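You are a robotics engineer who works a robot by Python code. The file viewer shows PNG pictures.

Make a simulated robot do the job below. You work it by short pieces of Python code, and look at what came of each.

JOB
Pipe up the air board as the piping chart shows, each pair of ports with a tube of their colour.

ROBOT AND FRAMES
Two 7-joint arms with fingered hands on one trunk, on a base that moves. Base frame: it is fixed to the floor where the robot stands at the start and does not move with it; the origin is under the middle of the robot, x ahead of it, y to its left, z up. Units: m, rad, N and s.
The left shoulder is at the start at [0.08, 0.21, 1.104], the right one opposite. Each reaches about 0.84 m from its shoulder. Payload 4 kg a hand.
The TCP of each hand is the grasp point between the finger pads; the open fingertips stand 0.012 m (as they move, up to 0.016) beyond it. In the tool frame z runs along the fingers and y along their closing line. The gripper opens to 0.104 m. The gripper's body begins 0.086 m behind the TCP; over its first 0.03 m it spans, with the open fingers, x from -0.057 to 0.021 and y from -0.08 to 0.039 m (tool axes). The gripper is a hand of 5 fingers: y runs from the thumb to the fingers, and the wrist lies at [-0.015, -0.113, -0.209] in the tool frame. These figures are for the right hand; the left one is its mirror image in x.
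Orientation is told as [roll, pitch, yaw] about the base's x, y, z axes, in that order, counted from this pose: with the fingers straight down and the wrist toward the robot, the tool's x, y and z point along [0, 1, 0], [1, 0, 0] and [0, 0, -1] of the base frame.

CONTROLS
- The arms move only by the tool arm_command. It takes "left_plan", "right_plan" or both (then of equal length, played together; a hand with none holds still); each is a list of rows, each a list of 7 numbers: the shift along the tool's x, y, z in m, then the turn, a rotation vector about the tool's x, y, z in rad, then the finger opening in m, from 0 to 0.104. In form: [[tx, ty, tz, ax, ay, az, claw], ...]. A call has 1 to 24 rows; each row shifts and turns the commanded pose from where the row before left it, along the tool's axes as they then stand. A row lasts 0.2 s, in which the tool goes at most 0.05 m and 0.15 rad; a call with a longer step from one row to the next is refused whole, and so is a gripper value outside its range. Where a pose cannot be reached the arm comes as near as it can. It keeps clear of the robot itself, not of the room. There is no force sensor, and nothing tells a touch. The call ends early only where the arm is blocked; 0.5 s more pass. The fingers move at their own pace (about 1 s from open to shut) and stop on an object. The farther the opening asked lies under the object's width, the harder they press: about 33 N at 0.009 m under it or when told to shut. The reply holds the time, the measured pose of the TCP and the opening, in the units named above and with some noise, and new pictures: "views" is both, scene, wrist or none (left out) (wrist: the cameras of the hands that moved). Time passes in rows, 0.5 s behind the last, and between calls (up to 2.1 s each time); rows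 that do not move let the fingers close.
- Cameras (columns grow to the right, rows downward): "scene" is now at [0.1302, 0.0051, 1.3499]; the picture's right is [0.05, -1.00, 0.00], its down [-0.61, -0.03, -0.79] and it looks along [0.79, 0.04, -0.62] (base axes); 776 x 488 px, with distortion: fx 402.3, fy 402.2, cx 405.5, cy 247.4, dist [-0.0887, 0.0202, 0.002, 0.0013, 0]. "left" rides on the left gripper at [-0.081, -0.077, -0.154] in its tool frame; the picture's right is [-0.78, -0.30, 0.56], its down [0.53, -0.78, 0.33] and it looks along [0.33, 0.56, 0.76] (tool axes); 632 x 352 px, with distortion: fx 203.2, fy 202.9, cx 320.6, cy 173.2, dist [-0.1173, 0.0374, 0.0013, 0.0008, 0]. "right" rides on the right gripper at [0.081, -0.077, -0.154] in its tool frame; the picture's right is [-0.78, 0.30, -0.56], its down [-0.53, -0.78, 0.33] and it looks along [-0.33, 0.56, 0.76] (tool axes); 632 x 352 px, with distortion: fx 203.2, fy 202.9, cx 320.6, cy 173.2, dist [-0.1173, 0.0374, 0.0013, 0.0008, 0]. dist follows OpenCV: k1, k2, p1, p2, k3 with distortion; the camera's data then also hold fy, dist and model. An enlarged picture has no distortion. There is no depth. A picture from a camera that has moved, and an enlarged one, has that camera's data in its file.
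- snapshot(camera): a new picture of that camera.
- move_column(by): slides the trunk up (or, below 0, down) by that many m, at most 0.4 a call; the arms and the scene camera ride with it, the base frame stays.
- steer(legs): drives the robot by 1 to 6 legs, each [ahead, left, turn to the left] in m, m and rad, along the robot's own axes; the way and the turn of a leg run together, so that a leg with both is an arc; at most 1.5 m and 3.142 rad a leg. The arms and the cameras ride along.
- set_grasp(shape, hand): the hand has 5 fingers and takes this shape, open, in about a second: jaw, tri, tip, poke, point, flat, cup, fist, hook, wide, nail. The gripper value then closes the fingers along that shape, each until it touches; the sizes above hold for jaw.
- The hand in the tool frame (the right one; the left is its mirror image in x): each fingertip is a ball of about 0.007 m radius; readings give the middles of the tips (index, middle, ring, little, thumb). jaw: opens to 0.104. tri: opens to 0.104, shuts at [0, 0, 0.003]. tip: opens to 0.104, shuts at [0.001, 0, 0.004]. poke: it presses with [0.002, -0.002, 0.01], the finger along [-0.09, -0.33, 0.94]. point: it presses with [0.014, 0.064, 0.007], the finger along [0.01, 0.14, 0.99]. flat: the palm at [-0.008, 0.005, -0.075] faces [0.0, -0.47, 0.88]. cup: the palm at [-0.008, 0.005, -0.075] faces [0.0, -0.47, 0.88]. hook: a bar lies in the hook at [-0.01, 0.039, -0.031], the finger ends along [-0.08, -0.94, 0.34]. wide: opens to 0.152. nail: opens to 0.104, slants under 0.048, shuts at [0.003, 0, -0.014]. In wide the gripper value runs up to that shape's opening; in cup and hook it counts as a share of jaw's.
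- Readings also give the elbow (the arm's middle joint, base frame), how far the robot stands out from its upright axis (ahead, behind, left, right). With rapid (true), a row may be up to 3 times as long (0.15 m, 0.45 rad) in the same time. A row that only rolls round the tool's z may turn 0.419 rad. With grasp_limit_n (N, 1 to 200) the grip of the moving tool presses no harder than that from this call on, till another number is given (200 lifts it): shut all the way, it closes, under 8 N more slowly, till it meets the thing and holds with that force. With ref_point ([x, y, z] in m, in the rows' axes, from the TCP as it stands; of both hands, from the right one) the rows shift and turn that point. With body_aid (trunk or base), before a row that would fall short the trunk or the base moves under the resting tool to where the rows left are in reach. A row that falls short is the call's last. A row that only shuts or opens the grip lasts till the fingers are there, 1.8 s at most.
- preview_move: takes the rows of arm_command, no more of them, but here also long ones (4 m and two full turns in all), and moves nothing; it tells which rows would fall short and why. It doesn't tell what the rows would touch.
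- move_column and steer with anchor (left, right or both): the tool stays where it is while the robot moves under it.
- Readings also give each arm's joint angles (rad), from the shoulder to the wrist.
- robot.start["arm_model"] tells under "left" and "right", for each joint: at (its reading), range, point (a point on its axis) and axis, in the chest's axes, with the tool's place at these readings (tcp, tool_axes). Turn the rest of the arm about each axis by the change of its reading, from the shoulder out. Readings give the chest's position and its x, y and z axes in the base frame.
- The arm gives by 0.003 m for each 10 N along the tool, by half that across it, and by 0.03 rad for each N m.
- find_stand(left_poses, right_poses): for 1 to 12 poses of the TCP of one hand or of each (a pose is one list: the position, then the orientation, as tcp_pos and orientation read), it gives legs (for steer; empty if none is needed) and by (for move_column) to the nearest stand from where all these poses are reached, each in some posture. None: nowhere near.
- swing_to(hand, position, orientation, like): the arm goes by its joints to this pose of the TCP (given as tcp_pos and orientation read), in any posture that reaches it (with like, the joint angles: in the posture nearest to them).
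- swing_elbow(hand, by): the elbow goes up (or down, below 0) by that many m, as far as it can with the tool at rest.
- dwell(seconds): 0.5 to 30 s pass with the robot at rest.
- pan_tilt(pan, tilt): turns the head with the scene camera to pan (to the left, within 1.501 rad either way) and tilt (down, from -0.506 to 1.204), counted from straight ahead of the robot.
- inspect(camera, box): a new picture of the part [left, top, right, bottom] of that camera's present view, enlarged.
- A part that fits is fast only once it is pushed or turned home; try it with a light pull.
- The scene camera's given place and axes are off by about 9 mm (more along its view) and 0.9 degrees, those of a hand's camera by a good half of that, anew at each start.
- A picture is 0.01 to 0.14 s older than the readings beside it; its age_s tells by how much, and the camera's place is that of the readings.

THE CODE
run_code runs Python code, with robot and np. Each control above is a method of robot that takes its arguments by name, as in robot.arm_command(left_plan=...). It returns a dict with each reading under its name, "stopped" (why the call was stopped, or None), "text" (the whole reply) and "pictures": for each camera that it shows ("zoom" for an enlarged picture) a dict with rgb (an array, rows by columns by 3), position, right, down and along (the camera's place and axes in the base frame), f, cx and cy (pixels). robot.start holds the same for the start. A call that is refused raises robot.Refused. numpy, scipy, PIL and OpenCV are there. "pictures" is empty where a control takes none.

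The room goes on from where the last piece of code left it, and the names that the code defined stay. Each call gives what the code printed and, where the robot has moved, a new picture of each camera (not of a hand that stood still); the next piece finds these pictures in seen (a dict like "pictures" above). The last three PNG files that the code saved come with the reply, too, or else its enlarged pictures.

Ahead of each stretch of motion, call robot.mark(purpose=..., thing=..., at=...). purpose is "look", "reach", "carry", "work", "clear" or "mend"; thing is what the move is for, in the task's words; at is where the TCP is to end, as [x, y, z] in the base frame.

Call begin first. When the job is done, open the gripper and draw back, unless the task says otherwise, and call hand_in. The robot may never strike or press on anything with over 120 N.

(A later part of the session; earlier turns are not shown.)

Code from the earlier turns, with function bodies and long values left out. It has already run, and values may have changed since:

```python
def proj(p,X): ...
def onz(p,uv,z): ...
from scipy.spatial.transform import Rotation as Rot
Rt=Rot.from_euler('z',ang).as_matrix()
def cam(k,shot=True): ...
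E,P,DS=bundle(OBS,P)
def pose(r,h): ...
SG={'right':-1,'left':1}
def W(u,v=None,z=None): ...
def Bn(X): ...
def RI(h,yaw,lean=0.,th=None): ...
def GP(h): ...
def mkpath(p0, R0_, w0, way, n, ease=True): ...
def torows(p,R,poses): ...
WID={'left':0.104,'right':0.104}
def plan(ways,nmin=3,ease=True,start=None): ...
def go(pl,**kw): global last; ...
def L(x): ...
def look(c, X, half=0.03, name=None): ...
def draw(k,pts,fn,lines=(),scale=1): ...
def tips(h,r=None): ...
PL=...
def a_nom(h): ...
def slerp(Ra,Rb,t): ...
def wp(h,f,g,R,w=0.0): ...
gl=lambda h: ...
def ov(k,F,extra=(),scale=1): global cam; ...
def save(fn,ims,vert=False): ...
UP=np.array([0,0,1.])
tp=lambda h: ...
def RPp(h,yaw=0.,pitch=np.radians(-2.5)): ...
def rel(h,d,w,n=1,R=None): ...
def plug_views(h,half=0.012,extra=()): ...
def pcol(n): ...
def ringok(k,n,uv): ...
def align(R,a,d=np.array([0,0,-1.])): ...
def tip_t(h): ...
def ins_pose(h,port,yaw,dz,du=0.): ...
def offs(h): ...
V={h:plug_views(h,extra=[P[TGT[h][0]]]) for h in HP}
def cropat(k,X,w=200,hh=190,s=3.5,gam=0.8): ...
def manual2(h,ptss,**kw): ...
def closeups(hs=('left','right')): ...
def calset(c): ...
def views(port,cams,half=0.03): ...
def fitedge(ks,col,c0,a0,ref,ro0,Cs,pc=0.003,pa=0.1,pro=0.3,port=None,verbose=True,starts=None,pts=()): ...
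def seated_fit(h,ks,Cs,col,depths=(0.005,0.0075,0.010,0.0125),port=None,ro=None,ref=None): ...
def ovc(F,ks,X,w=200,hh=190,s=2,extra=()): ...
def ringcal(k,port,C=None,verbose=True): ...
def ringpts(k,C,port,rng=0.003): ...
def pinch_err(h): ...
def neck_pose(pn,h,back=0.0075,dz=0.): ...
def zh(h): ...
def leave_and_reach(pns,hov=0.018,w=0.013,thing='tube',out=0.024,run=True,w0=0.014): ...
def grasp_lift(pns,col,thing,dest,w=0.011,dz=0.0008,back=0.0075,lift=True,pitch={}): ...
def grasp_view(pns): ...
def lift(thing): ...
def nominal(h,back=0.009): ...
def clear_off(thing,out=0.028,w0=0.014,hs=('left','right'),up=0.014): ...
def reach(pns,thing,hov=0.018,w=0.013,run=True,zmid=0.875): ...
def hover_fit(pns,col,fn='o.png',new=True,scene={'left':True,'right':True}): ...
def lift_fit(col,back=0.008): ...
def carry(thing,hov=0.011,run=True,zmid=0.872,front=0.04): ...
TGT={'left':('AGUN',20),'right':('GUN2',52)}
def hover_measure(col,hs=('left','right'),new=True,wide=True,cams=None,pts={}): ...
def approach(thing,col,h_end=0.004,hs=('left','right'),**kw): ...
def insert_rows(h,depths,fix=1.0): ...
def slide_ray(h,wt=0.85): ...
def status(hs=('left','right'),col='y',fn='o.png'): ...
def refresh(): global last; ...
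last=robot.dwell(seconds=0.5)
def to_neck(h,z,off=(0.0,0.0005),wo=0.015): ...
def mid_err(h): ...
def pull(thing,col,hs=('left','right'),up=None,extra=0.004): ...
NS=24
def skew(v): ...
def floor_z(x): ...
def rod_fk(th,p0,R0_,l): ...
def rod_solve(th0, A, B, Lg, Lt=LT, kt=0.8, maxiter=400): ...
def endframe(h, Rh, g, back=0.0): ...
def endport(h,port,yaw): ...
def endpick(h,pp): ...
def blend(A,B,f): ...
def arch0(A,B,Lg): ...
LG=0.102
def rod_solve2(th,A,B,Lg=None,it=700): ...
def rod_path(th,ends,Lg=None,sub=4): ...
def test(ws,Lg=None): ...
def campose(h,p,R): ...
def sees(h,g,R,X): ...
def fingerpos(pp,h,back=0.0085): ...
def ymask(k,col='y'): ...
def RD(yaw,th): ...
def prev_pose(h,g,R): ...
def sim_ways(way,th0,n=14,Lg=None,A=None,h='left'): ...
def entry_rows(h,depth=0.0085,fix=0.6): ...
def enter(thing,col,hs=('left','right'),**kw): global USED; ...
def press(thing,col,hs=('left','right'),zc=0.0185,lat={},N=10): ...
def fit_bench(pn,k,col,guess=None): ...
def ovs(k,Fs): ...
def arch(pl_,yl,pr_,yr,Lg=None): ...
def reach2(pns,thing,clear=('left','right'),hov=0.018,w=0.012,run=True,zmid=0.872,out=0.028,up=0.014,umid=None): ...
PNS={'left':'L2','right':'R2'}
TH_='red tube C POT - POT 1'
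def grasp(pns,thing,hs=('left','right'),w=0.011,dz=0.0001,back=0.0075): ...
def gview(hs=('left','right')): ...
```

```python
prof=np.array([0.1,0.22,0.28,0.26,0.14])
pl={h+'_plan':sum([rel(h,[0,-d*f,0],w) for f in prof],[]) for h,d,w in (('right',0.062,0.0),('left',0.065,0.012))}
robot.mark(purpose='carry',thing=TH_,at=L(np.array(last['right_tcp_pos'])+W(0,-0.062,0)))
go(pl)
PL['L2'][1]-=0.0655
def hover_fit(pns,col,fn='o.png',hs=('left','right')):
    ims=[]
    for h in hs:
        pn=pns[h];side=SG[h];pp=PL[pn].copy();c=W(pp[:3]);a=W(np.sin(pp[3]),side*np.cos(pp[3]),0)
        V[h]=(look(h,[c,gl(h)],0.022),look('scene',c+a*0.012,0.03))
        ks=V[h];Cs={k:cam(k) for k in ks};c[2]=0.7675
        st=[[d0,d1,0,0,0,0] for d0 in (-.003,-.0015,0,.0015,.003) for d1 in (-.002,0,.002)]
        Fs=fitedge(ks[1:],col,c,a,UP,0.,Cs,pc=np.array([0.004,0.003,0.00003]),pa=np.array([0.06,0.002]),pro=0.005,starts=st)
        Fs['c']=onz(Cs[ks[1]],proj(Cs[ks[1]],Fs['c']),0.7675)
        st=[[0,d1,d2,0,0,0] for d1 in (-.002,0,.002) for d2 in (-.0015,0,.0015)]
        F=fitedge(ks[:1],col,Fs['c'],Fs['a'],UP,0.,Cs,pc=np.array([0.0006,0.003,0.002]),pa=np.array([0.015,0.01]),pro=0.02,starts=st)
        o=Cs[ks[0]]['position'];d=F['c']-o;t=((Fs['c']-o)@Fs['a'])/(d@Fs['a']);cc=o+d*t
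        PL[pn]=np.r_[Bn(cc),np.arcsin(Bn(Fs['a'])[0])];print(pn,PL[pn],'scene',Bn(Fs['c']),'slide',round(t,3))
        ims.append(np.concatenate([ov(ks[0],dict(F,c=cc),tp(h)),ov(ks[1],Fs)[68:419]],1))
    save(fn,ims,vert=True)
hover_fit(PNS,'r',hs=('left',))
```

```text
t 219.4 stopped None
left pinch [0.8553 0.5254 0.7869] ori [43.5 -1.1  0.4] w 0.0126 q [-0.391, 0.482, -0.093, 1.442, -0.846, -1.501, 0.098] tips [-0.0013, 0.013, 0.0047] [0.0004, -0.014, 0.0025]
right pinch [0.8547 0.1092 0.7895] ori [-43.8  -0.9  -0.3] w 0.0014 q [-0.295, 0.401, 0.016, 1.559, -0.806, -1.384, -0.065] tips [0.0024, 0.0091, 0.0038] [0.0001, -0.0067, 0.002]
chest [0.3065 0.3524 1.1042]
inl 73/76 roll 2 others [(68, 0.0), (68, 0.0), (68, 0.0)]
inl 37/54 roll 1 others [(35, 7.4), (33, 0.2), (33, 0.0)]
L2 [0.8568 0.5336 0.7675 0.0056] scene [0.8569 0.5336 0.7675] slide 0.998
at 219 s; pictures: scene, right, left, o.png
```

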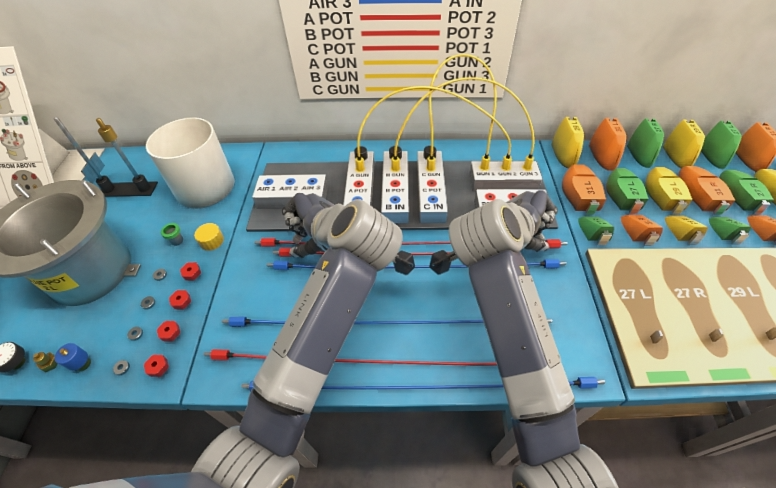

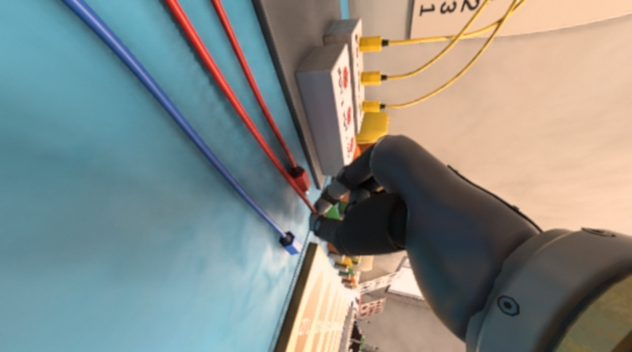

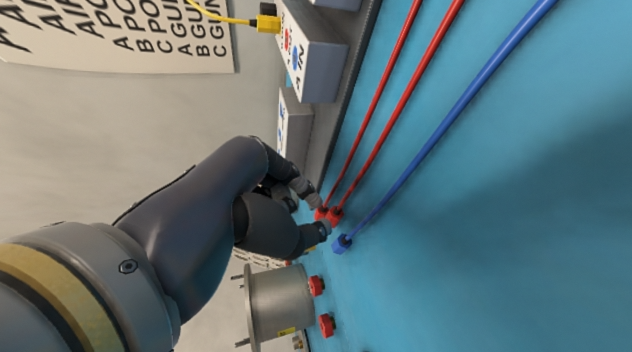

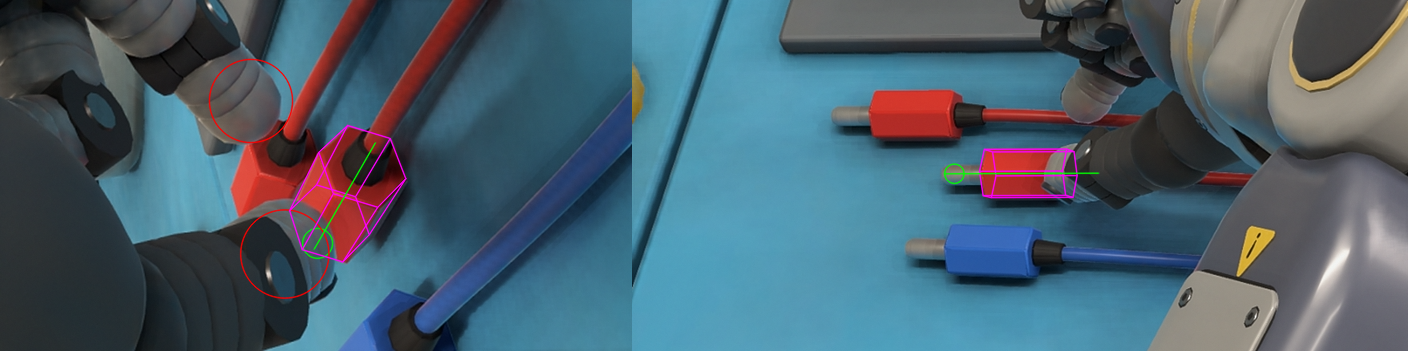

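```python
grasp(PNS,TH_,hs=('left',),w=0.009,dz=-0.0002)
```

```text
t 221.3 stopped None
left pinch [0.8571 0.5266 0.7687] ori [44.1 -1.1 -0.6] w 0.0001 q [-0.384, 0.45, -0.098, 1.412, -0.85, -1.449, 0.127] tips [-0.0007, 0.0076, 0.0053] [0.0007, -0.0089, 0.0045]
right pinch [0.8546 0.1091 0.7896] ori [-43.8  -0.9  -0.3] w 0.0014 q [-0.295, 0.401, 0.016, 1.557, -0.806, -1.384, -0.065] tips [0.0024, 0.0091, 0.0038] [0.0001, -0.0067, 0.002]
chest [0.3063 0.3522 1.1042]
left off target mm [0.4 0.6 1.4] tips apart 16.6
at 221 s; pictures: scene, left, o.png
```

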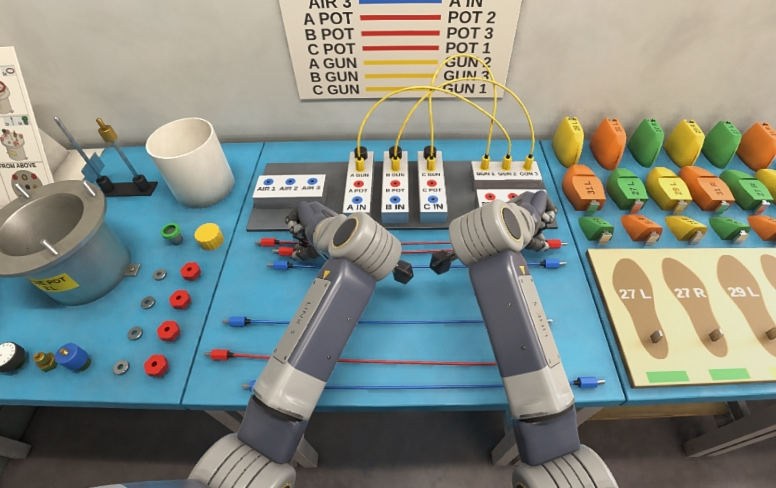

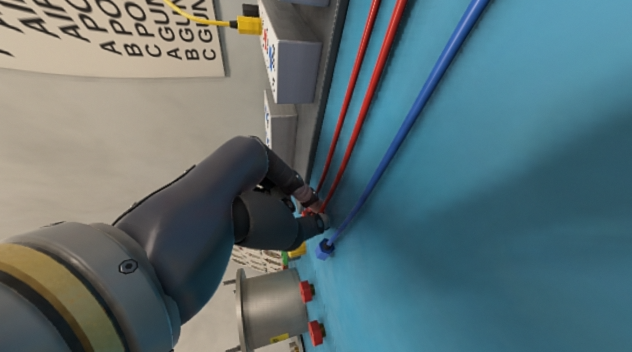

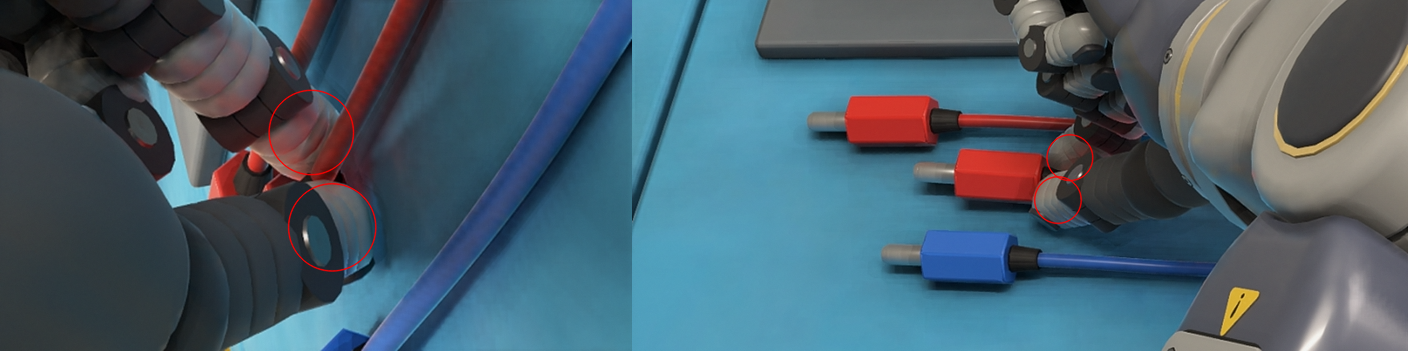

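```python
robot.mark(purpose='carry',thing=TH_,at=L(np.array(last['left_tcp_pos'])+[0,0,0.02]))
go({'left_plan':rel('left',[0,-0.0005,0.004],0.0)+rel('left',[0,-0.004,0.018],0.0,3)});gview()
print([round(np.linalg.norm(np.subtract(*tips(h)))*1000,1) for h in ('left','right')])
for h in ('left','right'): nominal(h,0.0065)
def sim2(ways,n=16,Lg=None,seed=0):
    np.random.seed(seed)
    ps={h:mkpath(*pose(last,h),0.,ways[h],n,False) for h in ways};th=np.zeros((NS+1,3));out=[]
    def ef(h,q,S_): return endframe(h,S_,Bn(q+S_@GP(h)),back=0.002)
    seq=[{h:pose(last,h) for h in ways}]+[{h:ps[h][i][:2] for h in ways} for i in range(n)]
    for s in seq:
        A=ef('right',*s['right']);B=ef('left',*s['left'])
        th,x,_=rod_solve(th+np.random.randn(*th.shape)*0.002,A,B,Lg or LG,Lt=0.418,maxiter=1500);l=0.418/NS
        out.append(np.r_[np.abs([th[0,0],th[-1,0]]).max()*2/l,np.abs([th[0,1],th[-1,1]]).max()*2/l,x[NS//2],(A[0][0]+B[0][0])/2,np.linalg.norm(A[0]-B[0])])
    return np.array(out)
def show2(o):
    print(' bend',np.round(o[:,0]).astype(int),'\n side',np.round(o[:,1]).astype(int));print(' mid du',np.round((o[:,2]-o[:,5])*100).astype(int),'\n mid v',np.round(o[:,3]*100).astype(int),'\n mid z',np.round(o[:,4]*100).astype(int),'\n hand u',np.round(o[:,5]*100).astype(int),'\n span',np.round(o[:,6]*100).astype(int))
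def carry_ways(hov=0.011,zmid=0.872,front=0.04,lean=(0,0),fa=(0.36,0.25,0.3,0.42),inw=(0.015,-0.004),rb=0.95):
    ways={}
    for h in ('left','right'):
        p1,R1=ins_pose(h,*TGT[h],hov);p0,R0c=pose(last,h);g0=Bn(gl(h));g1=Bn(p1+R1@GP(h))
        ga=np.array([g0[0]+fa[1]*(g1[0]-g0[0]),g0[1]+fa[2]*(g1[1]-g0[1])-SG[h]*inw[0],zmid]);gb=np.array([g1[0]-front,g1[1]-SG[h]*inw[1],g1[2]+0.024])
        Ry=lambda d:Rt@Rot.from_euler('y',np.radians(d)).as_matrix()@Rt.T
        ways[h]=[wp(h,fa[0],W(ga),Ry(lean[0])@slerp(R0c,R1,fa[3])),wp(h,0.8,W(gb),Ry(lean[1])@slerp(R0c,R1,rb)),(1.0,p1,R1,0.)]
    return ways
TGT={'left':('CPOT',22),'right':('POT1',15)}
for lean in ((0,0),(0,12),(8,14)):
    print(lean);show2(sim2(carry_ways(lean=lean)))
```

```text
t 222.5 stopped None
left pinch [0.8568 0.5234 0.7897] ori [44.2 -0.9 -0.6] w 0.0001 q [-0.393, 0.485, -0.098, 1.44, -0.843, -1.499, 0.084] tips [-0.0008, 0.007, 0.0045] [0.0007, -0.0089, 0.0045]
right pinch [0.8546 0.109  0.7896] ori [-44.   -1.   -0.3] w 0.0014 q [-0.295, 0.401, 0.016, 1.559, -0.806, -1.384, -0.065] tips [0.0024, 0.0091, 0.0038] [0.0001, -0.0067, 0.002]
chest [0.3065 0.3524 1.1042]
[16.0, 16.1]
(0, 0)
 bend [ 7 11 14 17 21 25 15  6  1  4  6  7  7  7  7  7  7] 
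 side [ 2  5  7  7  7  4 17 19 16 14 12 10  9  9  8  7  6]
 mid du [-2 -4 -5 -4 -3  2 12 14 13 11 10  8  7  6  5  4  4] 
 mid v [32 31 31 31 30 30 29 28 27 25 24 23 23 22 23 23 23] 
 mid z [ 76  76  76  76  76  76  84  90  96  99 101 103 104 104 104 103 102] 
 hand u [86 86 86 87 87 88 89 89 90 90 91 92 92 93 94 96 97] 
 span [41 39 37 35 33 31 28 26 23 20 17 14 13 12 12 12 11]
(0, 12)
 bend [ 7 11 14 17 21 25 15  7  3  2  4  5  6  6  6  6  7] 
 side [ 2  5  7  7  7  3 17 19 18 17 17 17 16 16 15 13  6]
 mid du [-2 -4 -5 -4 -3  2 12 14 14 14 14 14 14 14 13 11  4] 
 mid v [32 31 31 31 30 30 29 28 26 25 24 22 21 21 21 21 23] 
 mid z [ 76  76  76  76  76  76  84  90  93  95  96  96  96  96  97  99 102] 
 hand u [86 86 86 87 87 88 89 89 90 90 91 92 92 93 94 96 97] 
 span [41 39 37 35 33 31 28 26 23 20 17 14 13 12 12 12 11]
(8, 14)
 bend [ 7 11 14 18 20 21 13  7  4  2  4  5  5  6  6  6  7] 
 side [ 2  5  6  6  4  3 19 20 19 19 18 18 17 17 16 13  6]
 mid du [-2 -4 -5 -4 -2  2 12 14 14 15 15 15 14 14 13 12  4] 
 mid v [32 31 31 31 30 30 29 28 26 25 24 22 21 21 21 21 23] 
 mid z [ 76  76  76  76  76  76  83  88  91  93  94  95  95  96  97  98 102] 
 hand u [86 86 86 87 88 88 89 89 90 90 91 92 92 93 94 96 97] 
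 span [41 39 37 35 33 31 28 26 23 20 17 14 13 12 12 12 11]
at 223 s; pictures: scene, left, o.png
```

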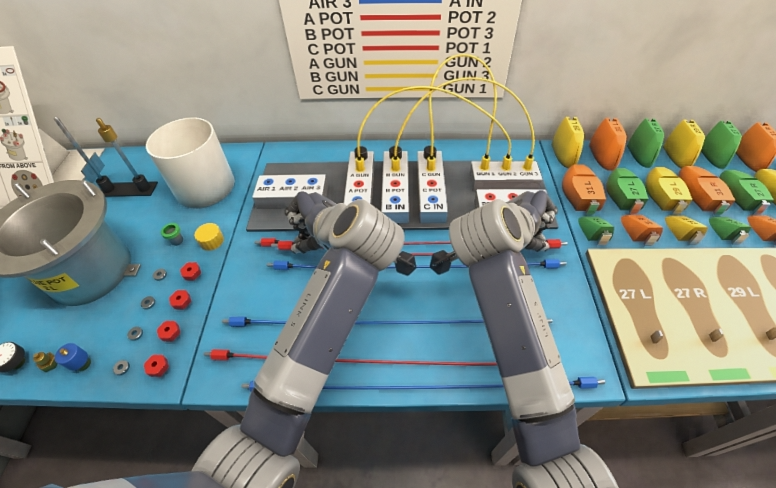

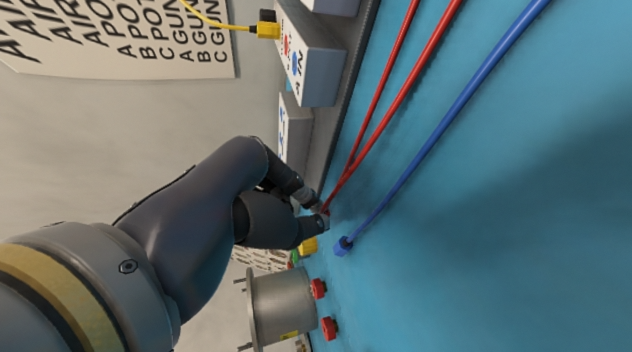

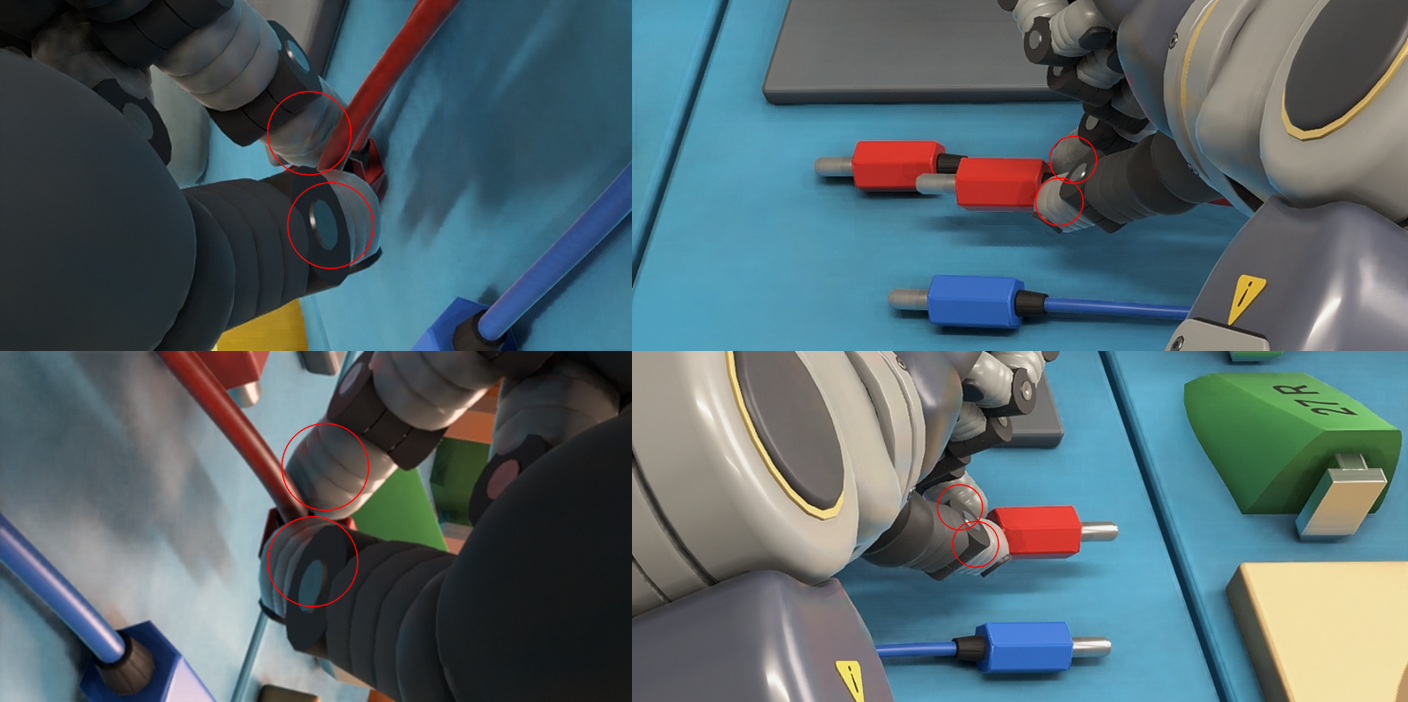

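```python
def sim2(ways,n=16,Lg=None,seed=0):
    np.random.seed(seed)
    ps={h:mkpath(*pose(last,h),0.,ways[h],n,False) for h in ways};th=np.zeros((NS+1,3));out=[]
    def ef(h,q,S_): return endframe(h,S_,Bn(q+S_@GP(h)),back=0.002)
    seq=[{h:pose(last,h) for h in ways}]+[{h:ps[h][i][:2] for h in ways} for i in range(n)]
    for s in seq:
        A=ef('right',*s['right']);B=ef('left',*s['left'])
        th,x,_=rod_solve(th+np.random.randn(*th.shape)*0.002,A,B,Lg or LG,Lt=0.418,maxiter=1500);l=0.418/NS;m=x[:,0]>0.912
        out.append(np.r_[np.abs([th[0,0],th[-1,0]]).max()*2/l,np.abs([th[0,1],th[-1,1]]).max()*2/l,x[NS//2],(A[0][0]+B[0][0])/2,np.linalg.norm(A[0]-B[0]),x[m,2].min() if m.any() else 0,(A[0][2]+B[0][2])/2])
    return np.array(out)
def show2(o):
    f=lambda a:' '.join('%3d'%round(x) for x in a)
    for nm,a in (('bend',o[:,0]),('side',o[:,1]),('mid u',o[:,2]*100),('mid z',o[:,4]*100),('low z',o[:,7]*100),('hand u',o[:,5]*100),('hand z',o[:,8]*100),('span',o[:,6]*100)): print('%7s'%nm,f(a))
def carry_ways(hov=0.011,A=(0.3,0.0,0.905,0.35,0.42),B=(0.62,0.1,0.915,0.22,0.88),C=(0.86,0.03,0.028),lean=(0,0,0),umax=0.865):
    # A, B: (path share, share of the way ahead, height, span, share of the turn)
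    ways={};G0={h:Bn(gl(h)) for h in TGT};PR={h:ins_pose(h,*TGT[h],hov) for h in TGT};G1={h:Bn(PR[h][0]+PR[h][1]@GP(h)) for h in TGT}
    c0=(G0['left']+G0['right'])/2;c1=(G1['left']+G1['right'])/2
    Ry=lambda d:Rt@Rot.from_euler('y',np.radians(d)).as_matrix()@Rt.T
    for h in ('left','right'):
        p1,R1=PR[h];R0c=pose(last,h)[1];g0,g1=G0[h],G1[h];way=[]
        for (f,fu,z,span,fr),ln in zip((A,B),lean):
            u=min(g0[0]+fu*(g1[0]-g0[0]),max(umax,g0[0]));v=c0[1]+min(1,f*1.15)*(c1[1]-c0[1])+SG[h]*span/2
            way.append(wp(h,f,W(u,v,z),Ry(ln)@slerp(R0c,R1,fr)))
        vb=Bn(way[-1][1]+way[-1][2]@GP(h))[1]
        way+=[wp(h,C[0],W(g1[0]-C[1],g1[1]+0.12*(vb-g1[1]),g1[2]+C[2]),Ry(lean[2])@R1),(1.0,p1,R1,0.)];ways[h]=way
    return ways
for kw in (dict(),dict(A=(0.3,0,0.895,0.37,0.45),B=(0.62,0.1,0.905,0.25,0.92))):
    print(kw);show2(sim2(carry_ways(**kw),n=20))
```

```text
{}
   bend   7  13  16  18  20  21  19  13   8   4   2   1   0   1   3   4   5   7   8   9   9
   side   2   1   1   1   0   2   8  13  13  11   8   7   5   5   4   4   4   1   2   3   3
  mid u  84  86  86  86  87  88  92  96  96  95  94  92  91  91  92  93  94  91  91  92  92
  mid z  76  77  78  80  81  82  85  90  96 100 103 105 106 107 107 107 106 106 104 103 102
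  low z   0   0   0   0   0   0  85  90  96  99 101 104 106   0 105  94  90  89  88  87  86
 hand u  86  86  86  86  86  86  86  86  86  86  86  86  86  87  88  90  92  94  95  96  97
 hand z  79  82  84  87  89  90  91  91  91  91  92  92  92  92  91  91  90  89  88  87  86
   span  41  40  39  38  37  36  35  33  31  29  27  25  23  21  18  16  14  13  12  12  11
{'A': (0.3, 0, 0.895, 0.37, 0.45), 'B': (0.62, 0.1, 0.905, 0.25, 0.92)}
   bend   7  12  15  17  18  19  18  13   8   6   4   3   3   1   1   3   4   6   8   9   9
   side   2   1   1   1   1   1   6  10   9   6   4   3   2   2   2   2   3   1   2   3   3
  mid u  84  86  86  86  87  88  92  94  94  92  90  89  89  89  90  91  93  92  92  92  92
  mid z  76  77  79  81  82  83  86  91  96 100 102 103 104 105 106 106 106 106 105 103 102
  low z   0   0   0   0   0   0  86  91  96  99   0   0   0   0   0  97  89  89  88  87  86
 hand u  86  86  86  86  86  86  86  86  86  86  86  86  86  87  88  90  92  94  95  96  97
 hand z  79  81  84  86  88  89  90  90  90  90  91  91  91  91  90  90  89  89  88  87  86
   span  41  41  40  39  39  38  37  35  34  32  30  28  26  24  21  18  15  13  12  12  11
at 223 s; pictures: none, as the robot has not moved
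```

```python
kw=dict(A=(0.3,0,0.89,0.365,0.42),B=(0.6,0.1,0.905,0.25,0.85),C=(0.85,0.03,0.026),lean=(0,2,9))
ways=carry_ways(**kw);show2(sim2(ways,n=20))
pl=plan(ways,nmin=16);print(len(pl['left_plan']))
t=robot.preview_move(**pl)['text'];print(t[:t.find('left fingertips')])
# distance between the hand cameras and the wrists on the way
ps={h:mkpath(*pose(last,h),0.,ways[h],20,False) for h in ways}
def pt(h,i,o): q,S_,_=ps[h][i];return q+S_@(np.array(o)*[-SG[h],1,1])
print([round(np.linalg.norm(pt('left',i,(0.081,-0.077,-0.154))-pt('right',i,(0.081,-0.077,-0.154))),3) for i in range(20)])
print([round(np.linalg.norm(pt('left',i,(-0.015,-0.113,-0.209))-pt('right',i,(-0.015,-0.113,-0.209))),3) for i in range(20)])
```

```text
bend   7  12  15  17  19  20  19  14   9   6   4   3   2   2   2   2   3   4   5   6   7
   side   2   1   1   1   1   1   5  11  11   9   8   7   7   9  11  13  14  14  14  12   6
  mid u  84  86  86  86  87  88  91  94  95  94  93  93  93  95  99 102 105 107 107 107 101
  mid z  76  77  78  80  81  82  83  88  94  98 101 102 103 103 102 101  99  98  98  99 102
  low z   0   0   0   0   0   0   0  88  94  97 100 101 101  99  95  90  89  88  88  87  86
 hand u  86  86  86  86  86  86  86  86  86  86  86  86  86  87  89  91  93  94  95  96  97
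 hand z  79  81  84  86  87  88  89  90  90  90  90  91  91  91  90  90  89  88  88  87  86
   span  41  41  40  39  38  37  36  35  33  31  29  27  25  22  19  17  14  13  12  12  11
23
every row is in reach

[0.087, 0.095, 0.105, 0.118, 0.132, 0.149, 0.167, 0.187, 0.207, 0.223, 0.234, 0.236, 0.23, 0.218, 0.204, 0.193, 0.188, 0.184, 0.178, 0.171]
[0.169, 0.198, 0.227, 0.256, 0.286, 0.315, 0.345, 0.374, 0.399, 0.418, 0.428, 0.429, 0.419, 0.404, 0.386, 0.372, 0.364, 0.36, 0.353, 0.347]
at 223 s; pictures: scene
```

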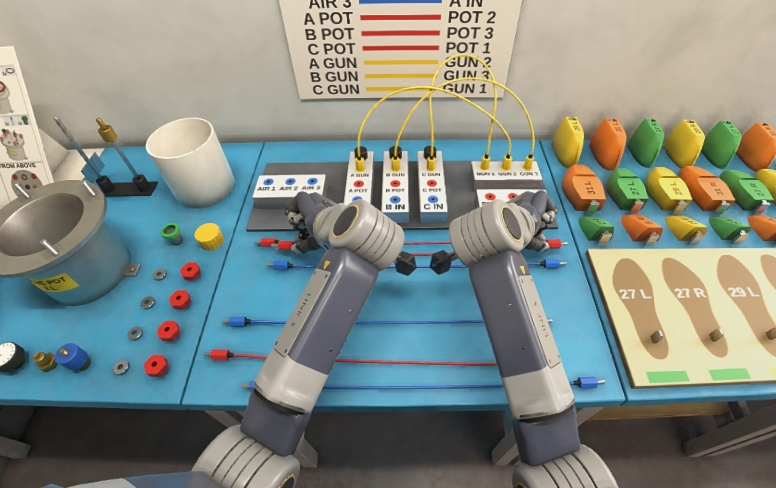

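```python
def run_carry(thing,**kw):
    ways=carry_ways(**kw);pl=plan(ways,nmin=16);n=len(pl['left_plan']);print(n)
    if n>24: return None
    t=robot.preview_move(**pl)['text'];print(t[:t.find('left fingertips')])
    if not t.startswith('every'): return None
    robot.mark(purpose='carry',thing=thing,at=L(ways['right'][-1][1]))
    return go(pl,grasp_limit_n=5)
kw['lean']=(0,2,7)
if run_carry(TH_,**kw): hover_measure('r')
```

```text
23
every row is in reach

t 228.3 stopped None
left pinch [0.9875 0.2942 0.8559] ori [-46.1  -0.1  22. ] w 0.0001 q [-0.579, 0.785, 0.405, 1.176, -0.094, -0.935, 0.812] tips [-0.0024, 0.0046, 0.0045] [0.0001, -0.01, 0.0051]
right pinch [0.951  0.1856 0.857 ] ori [ 46.2   0.2 -14.9] w 0.0002 q [-0.253, 0.752, 0.749, 1.379, 0.304, -1.37, 0.077] tips [0.0023, 0.006, 0.0041] [0.0007, -0.0048, 0.0021]
chest [0.3052 0.3518 1.1026]
s_357 ring pts 74 / 72 shift mm [ 0.1  -0.26]
r_358 ring pts 72 / 70 shift mm [ 0.03 -0.27]
inl 133/146 roll 2 others [(133, 0.0), (132, 0.0), (132, 0.0)]
left pivot 5.9 side 5.7 roll 2 tips (along,up,side) mm [[-6.1, 2.9, 7.5], [-5.2, 4.0, -7.2]]
  >> left CPOT tip offset mm [-0.17  3.44 10.96] axis tilt deg [3.2 7.5]
s_359 ring pts 74 / 72 shift mm [-0.01 -0.31]
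l_360 ring pts 74 / 72 shift mm [0.94 0.83]
inl 8/16 roll -17 others [(8, 1.3), (7, 1.2), (7, 1.7)]
right pivot -3.2 side 0.9 roll -17 tips (along,up,side) mm [[-8.5, 1.9, 6.9], [-9.1, 4.5, -3.9]]
  >> right POT1 tip offset mm [-0.92  4.97 10.5 ] axis tilt deg [1.5 3.1]
at 228 s; pictures: scene, right, left, o.png
```

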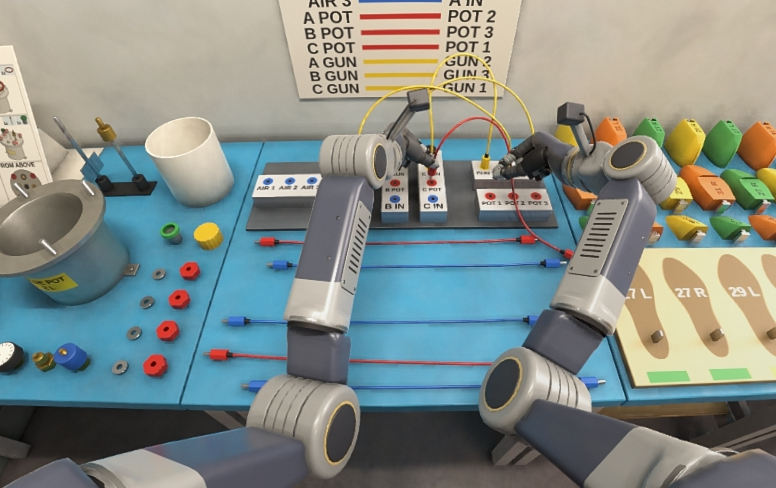

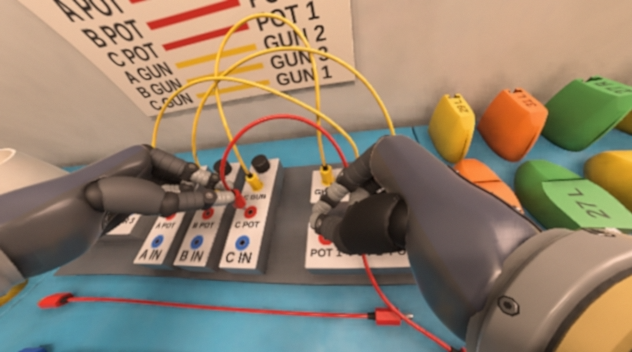

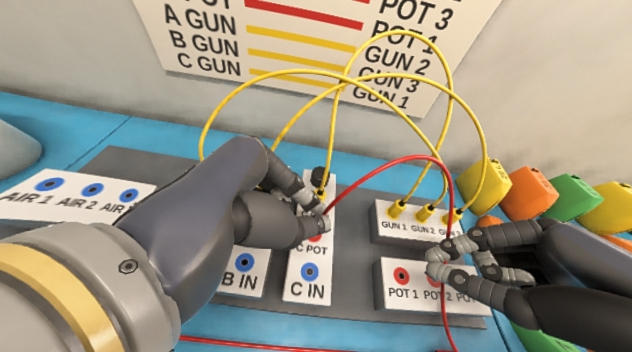

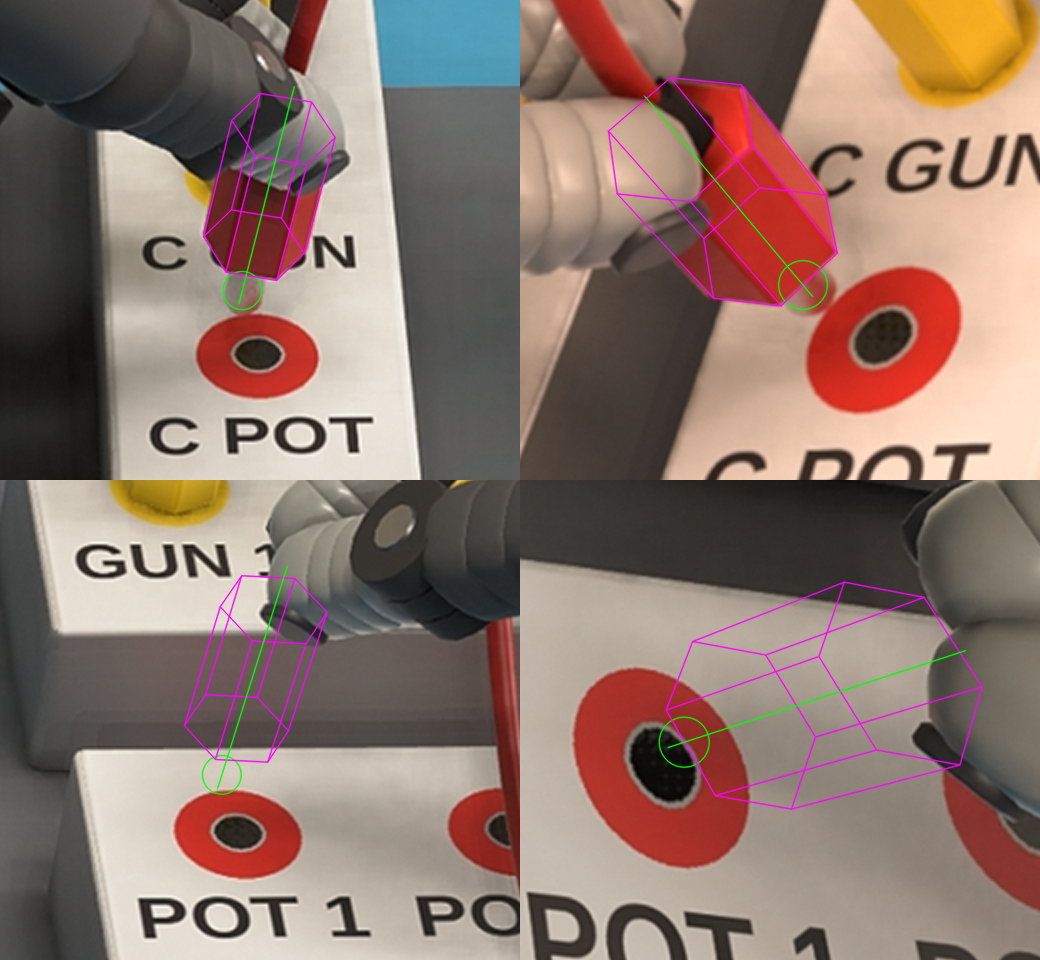

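```python
approach(TH_,'r',h_end=0.004,hs=('left',));print(pinch_err('left')*1000)
```

```text
t 229.4 stopped None
left pinch [0.9897 0.2959 0.8494] ori [-51.9   5.6  21.8] w 0.0001 q [-0.555, 0.784, 0.449, 1.141, 0.035, -0.927, 0.796] tips [-0.0024, 0.0046, 0.0045] [0.0001, -0.01, 0.0051]
right pinch [0.9509 0.186  0.8572] ori [ 46.2   0.2 -14.9] w 0.0002 q [-0.255, 0.752, 0.749, 1.379, 0.304, -1.37, 0.079] tips [0.0023, 0.006, 0.0041] [0.0007, -0.0048, 0.0021]
chest [0.3052 0.3518 1.1026]
s_361 ring pts 66 / 64 shift mm [ 0.09 -0.25]
r_362 ring pts 61 / 60 shift mm [-1.99 -0.73]
inl 153/165 roll 3 others [(152, 0.0), (152, 0.0), (151, 0.0)]
left pivot 5.3 side 4.6 roll 3 tips (along,up,side) mm [[-6.1, 3.6, 7.8], [-5.0, 4.7, -6.9]]
  >> left CPOT tip offset mm [-0.9  -1.84  4.93] axis tilt deg [-0.6 -0.9]
[-1.5431  2.8328 47.2189]
at 229 s; pictures: scene, left, o.png
```

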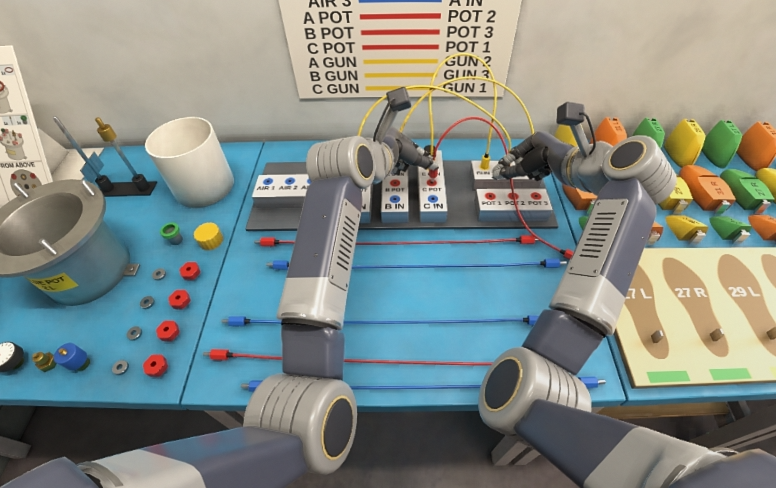

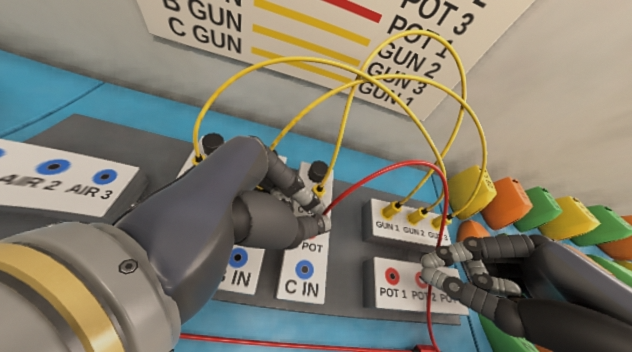

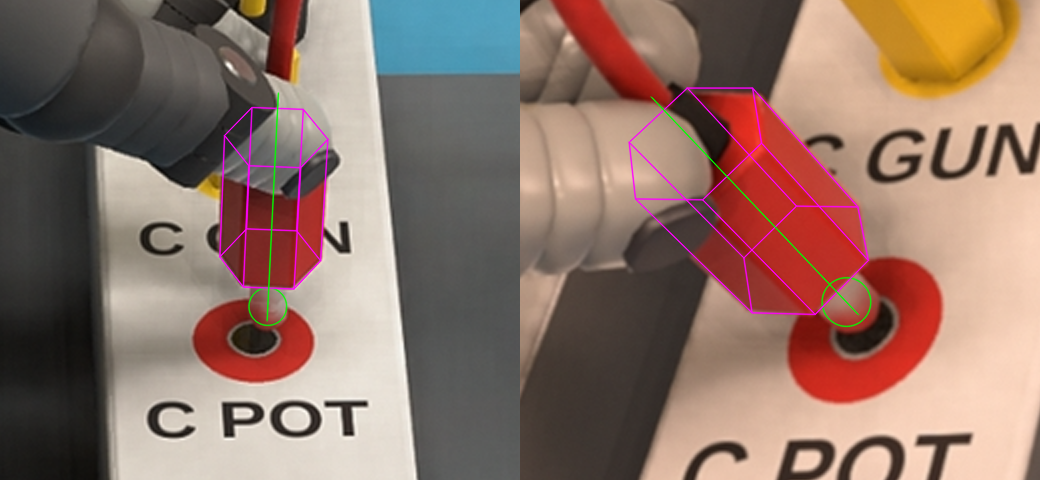

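```python
enter(TH_,'r',('left',))
```

```text
left commanded pinch-port mm [-0.9  4.3 33.8]
t 230.7 stopped None
left pinch [0.9923 0.2979 0.8408] ori [-51.9   4.9  21.8] w 0.0001 q [-0.548, 0.77, 0.449, 1.122, 0.047, -0.888, 0.778] tips [-0.0024, 0.0046, 0.0045] [-0.0006, -0.0096, 0.0046]
right pinch [0.952  0.1865 0.8568] ori [ 46.2   0.2 -14.9] w 0.0002 q [-0.255, 0.752, 0.749, 1.377, 0.304, -1.368, 0.079] tips [0.0023, 0.006, 0.0041] [0.0007, -0.0048, 0.0021]
chest [0.3046 0.352  1.1027]
left pinch-port (read) mm [ 1.3  4.9 39. ]
inl 146/169 roll 2 others [(144, 3.1), (139, 0.3), (133, 3.5)]
  >> CPOT gap mm 7.2 top leans (u,v) deg [4.1 1. ] tip off [0.2 0.2]
at 232 s; pictures: scene, left, o.png
```

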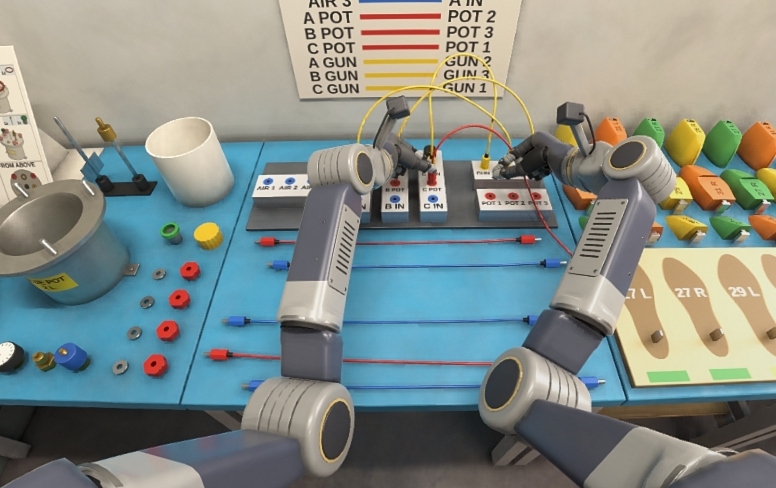

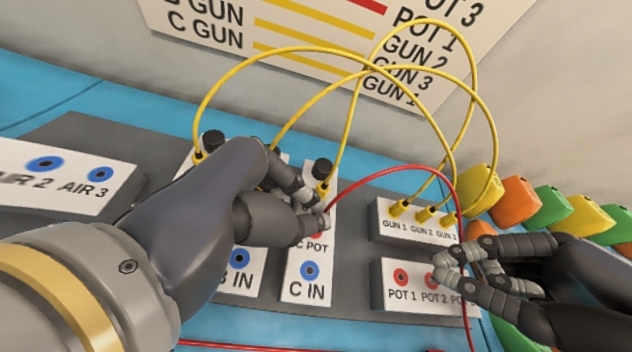

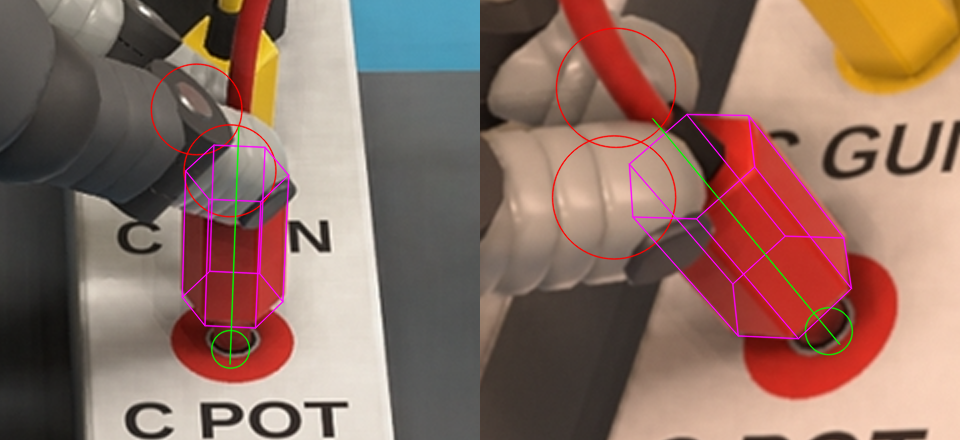

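```python
press(TH_,'r',('left',),zc=0.0185,lat={'left':(-0.0005,-0.0028)},N=7)
```

```text
t 233.2 stopped None
left pinch [0.9908 0.296  0.8337] ori [-52.5   4.5  22.1] w 0.0001 q [-0.55, 0.759, 0.45, 1.101, 0.056, -0.846, 0.778] tips [-0.0033, 0.0036, 0.0036] [-0.0034, -0.0092, 0.005]
right pinch [0.951  0.1862 0.8591] ori [ 46.2   0.1 -14.9] w 0.0002 q [-0.253, 0.752, 0.749, 1.374, 0.304, -1.367, 0.077] tips [0.0023, 0.006, 0.0041] [0.0007, -0.0048, 0.0021]
chest [0.3026 0.3537 1.1025]
left pinch-port (read) mm [ 0.   2.1 33.5]
inl 127/134 roll 1 others [(123, 0.3), (115, 0.9), (104, 0.7)]
  >> CPOT gap mm 5.7 top leans (u,v) deg [ 4.6 -4.3] tip off [0.  0.4]
at 233 s; pictures: scene, left, o.png
```

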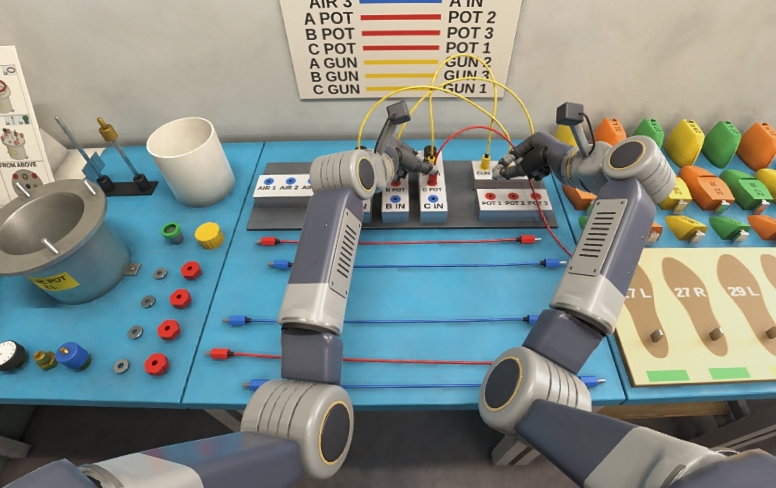

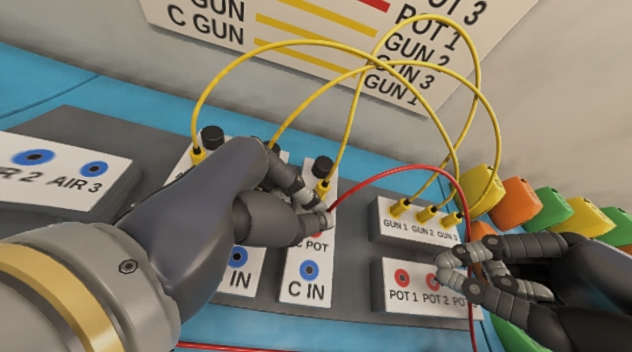

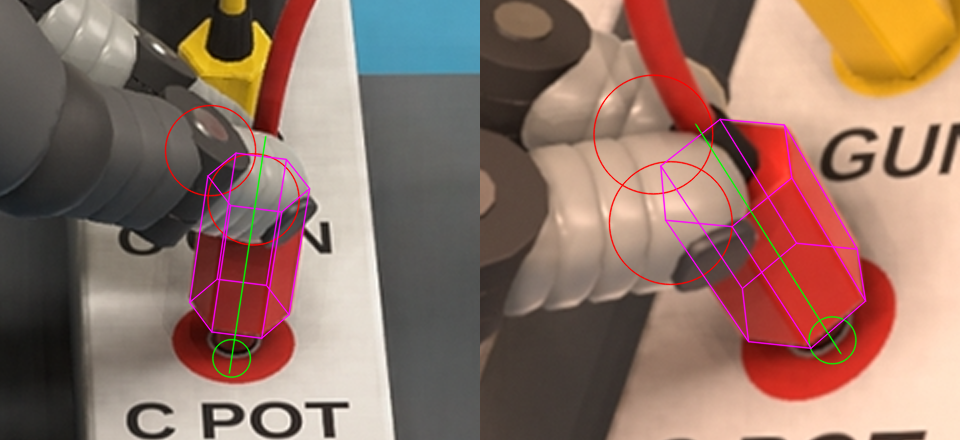

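```python
h='left';p,R=pose(last,h);R2=RI(h,np.radians(22));m=np.array([0,-0.0015,0.0045]);g0=p+R@m
poses=[(p+[0,0,0.007],R,0.),(p+[0,0,0.014],R,0.),(p+[0,0,0.014],R,0.006)]
for f in (0.5,1.0):
    Ri=slerp(R,R2,f);poses.append((g0+W(0.0012*f,-0.0018*f,0.014+0.003*f)-Ri@m,Ri,0.006))
robot.mark(purpose='mend',thing=TH_,at=L(P['CPOT']+[0,0,0.036]))
go({'left_plan':torows(p,R,poses)},grasp_limit_n=5);print(mid_err('left')*1000);status(('left',),col='r')
```

```text
t 235.4 stopped None
left pinch [0.9918 0.2917 0.8368] ori [-45.    0.6  21.7] w 0.011 q [-0.567, 0.791, 0.4, 1.11, -0.096, -0.901, 0.806] tips [-0.0006, 0.0096, 0.002] [-0.0007, -0.0077, 0.0016]
right pinch [0.9523 0.1841 0.8568] ori [ 46.2   0.2 -14.9] w 0.0002 q [-0.255, 0.752, 0.749, 1.379, 0.304, -1.37, 0.079] tips [0.0023, 0.006, 0.0041] [0.0007, -0.0048, 0.0021]
chest [0.3059 0.353  1.1026]
[ 0.9887 -0.0211 33.545 ]
left pinch-port (read) mm [ 3.   2.4 35.9]
inl 135/157 roll 3 others [(130, 0.2), (126, 0.1), (122, 0.5)]
  >> CPOT gap mm 5.9 top leans (u,v) deg [ 3.6 -3.7] tip off [0.  0.4]
at 235 s; pictures: scene, left, o.png
```

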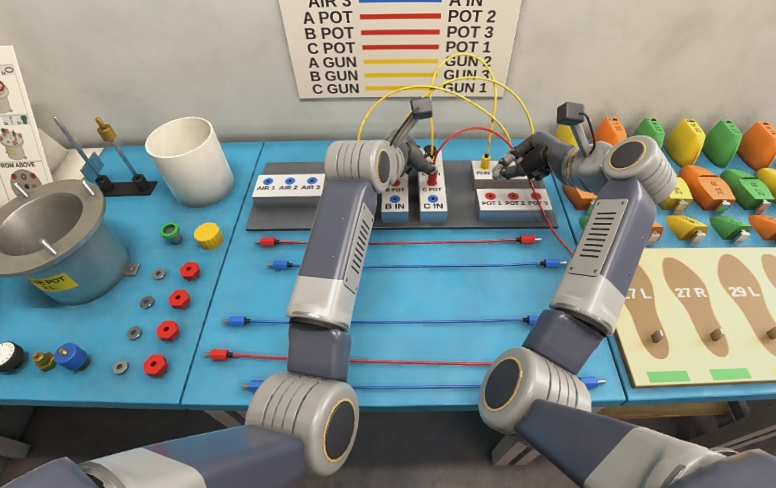

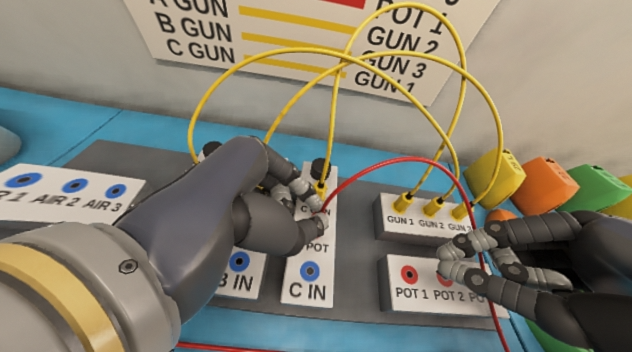

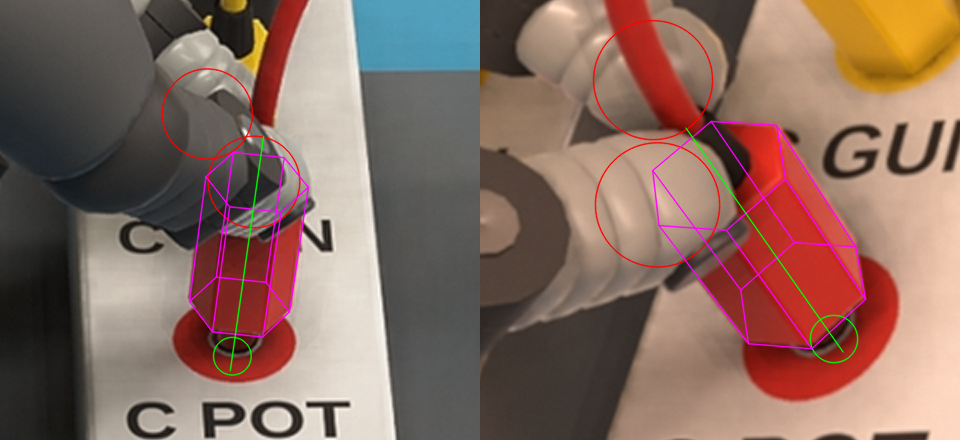

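```python
pl={'left_plan':rel('left',[0.0003,-0.0005,0.003],0.006)+rel('left',[0.0004,-0.0016,0.001],0.006)+[[0,0,0,0,0,0,0.0]]}
robot.mark(purpose='mend',thing=TH_,at=L(P['CPOT']+[0,0,0.037]))
go(pl,grasp_limit_n=5);print(mid_err('left')*1000);status(('left',),col='r')
```

```text
t 236.4 stopped None
left pinch [0.9926 0.29   0.8407] ori [-45.2   0.6  21.7] w 0.0109 q [-0.569, 0.798, 0.398, 1.112, -0.099, -0.908, 0.812] tips [-0.0028, 0.0084, 0.0026] [0.001, -0.0081, 0.0022]
right pinch [0.9524 0.1841 0.8568] ori [ 46.2   0.2 -14.9] w 0.0002 q [-0.255, 0.752, 0.749, 1.379, 0.304, -1.37, 0.079] tips [0.0023, 0.006, 0.0041] [0.0007, -0.0048, 0.0021]
chest [0.3059 0.3532 1.1026]
[ 1.8561 -1.7258 37.4577]
left pinch-port (read) mm [ 3.4 -0.2 39.6]
inl 153/174 roll 4 others [(150, 0.3), (145, 0.2), (140, 0.0)]
  >> CPOT gap mm 5.9 top leans (u,v) deg [ 3.1 -3.4] tip off [0.3 0.1]
at 236 s; pictures: scene, left, o.png
```

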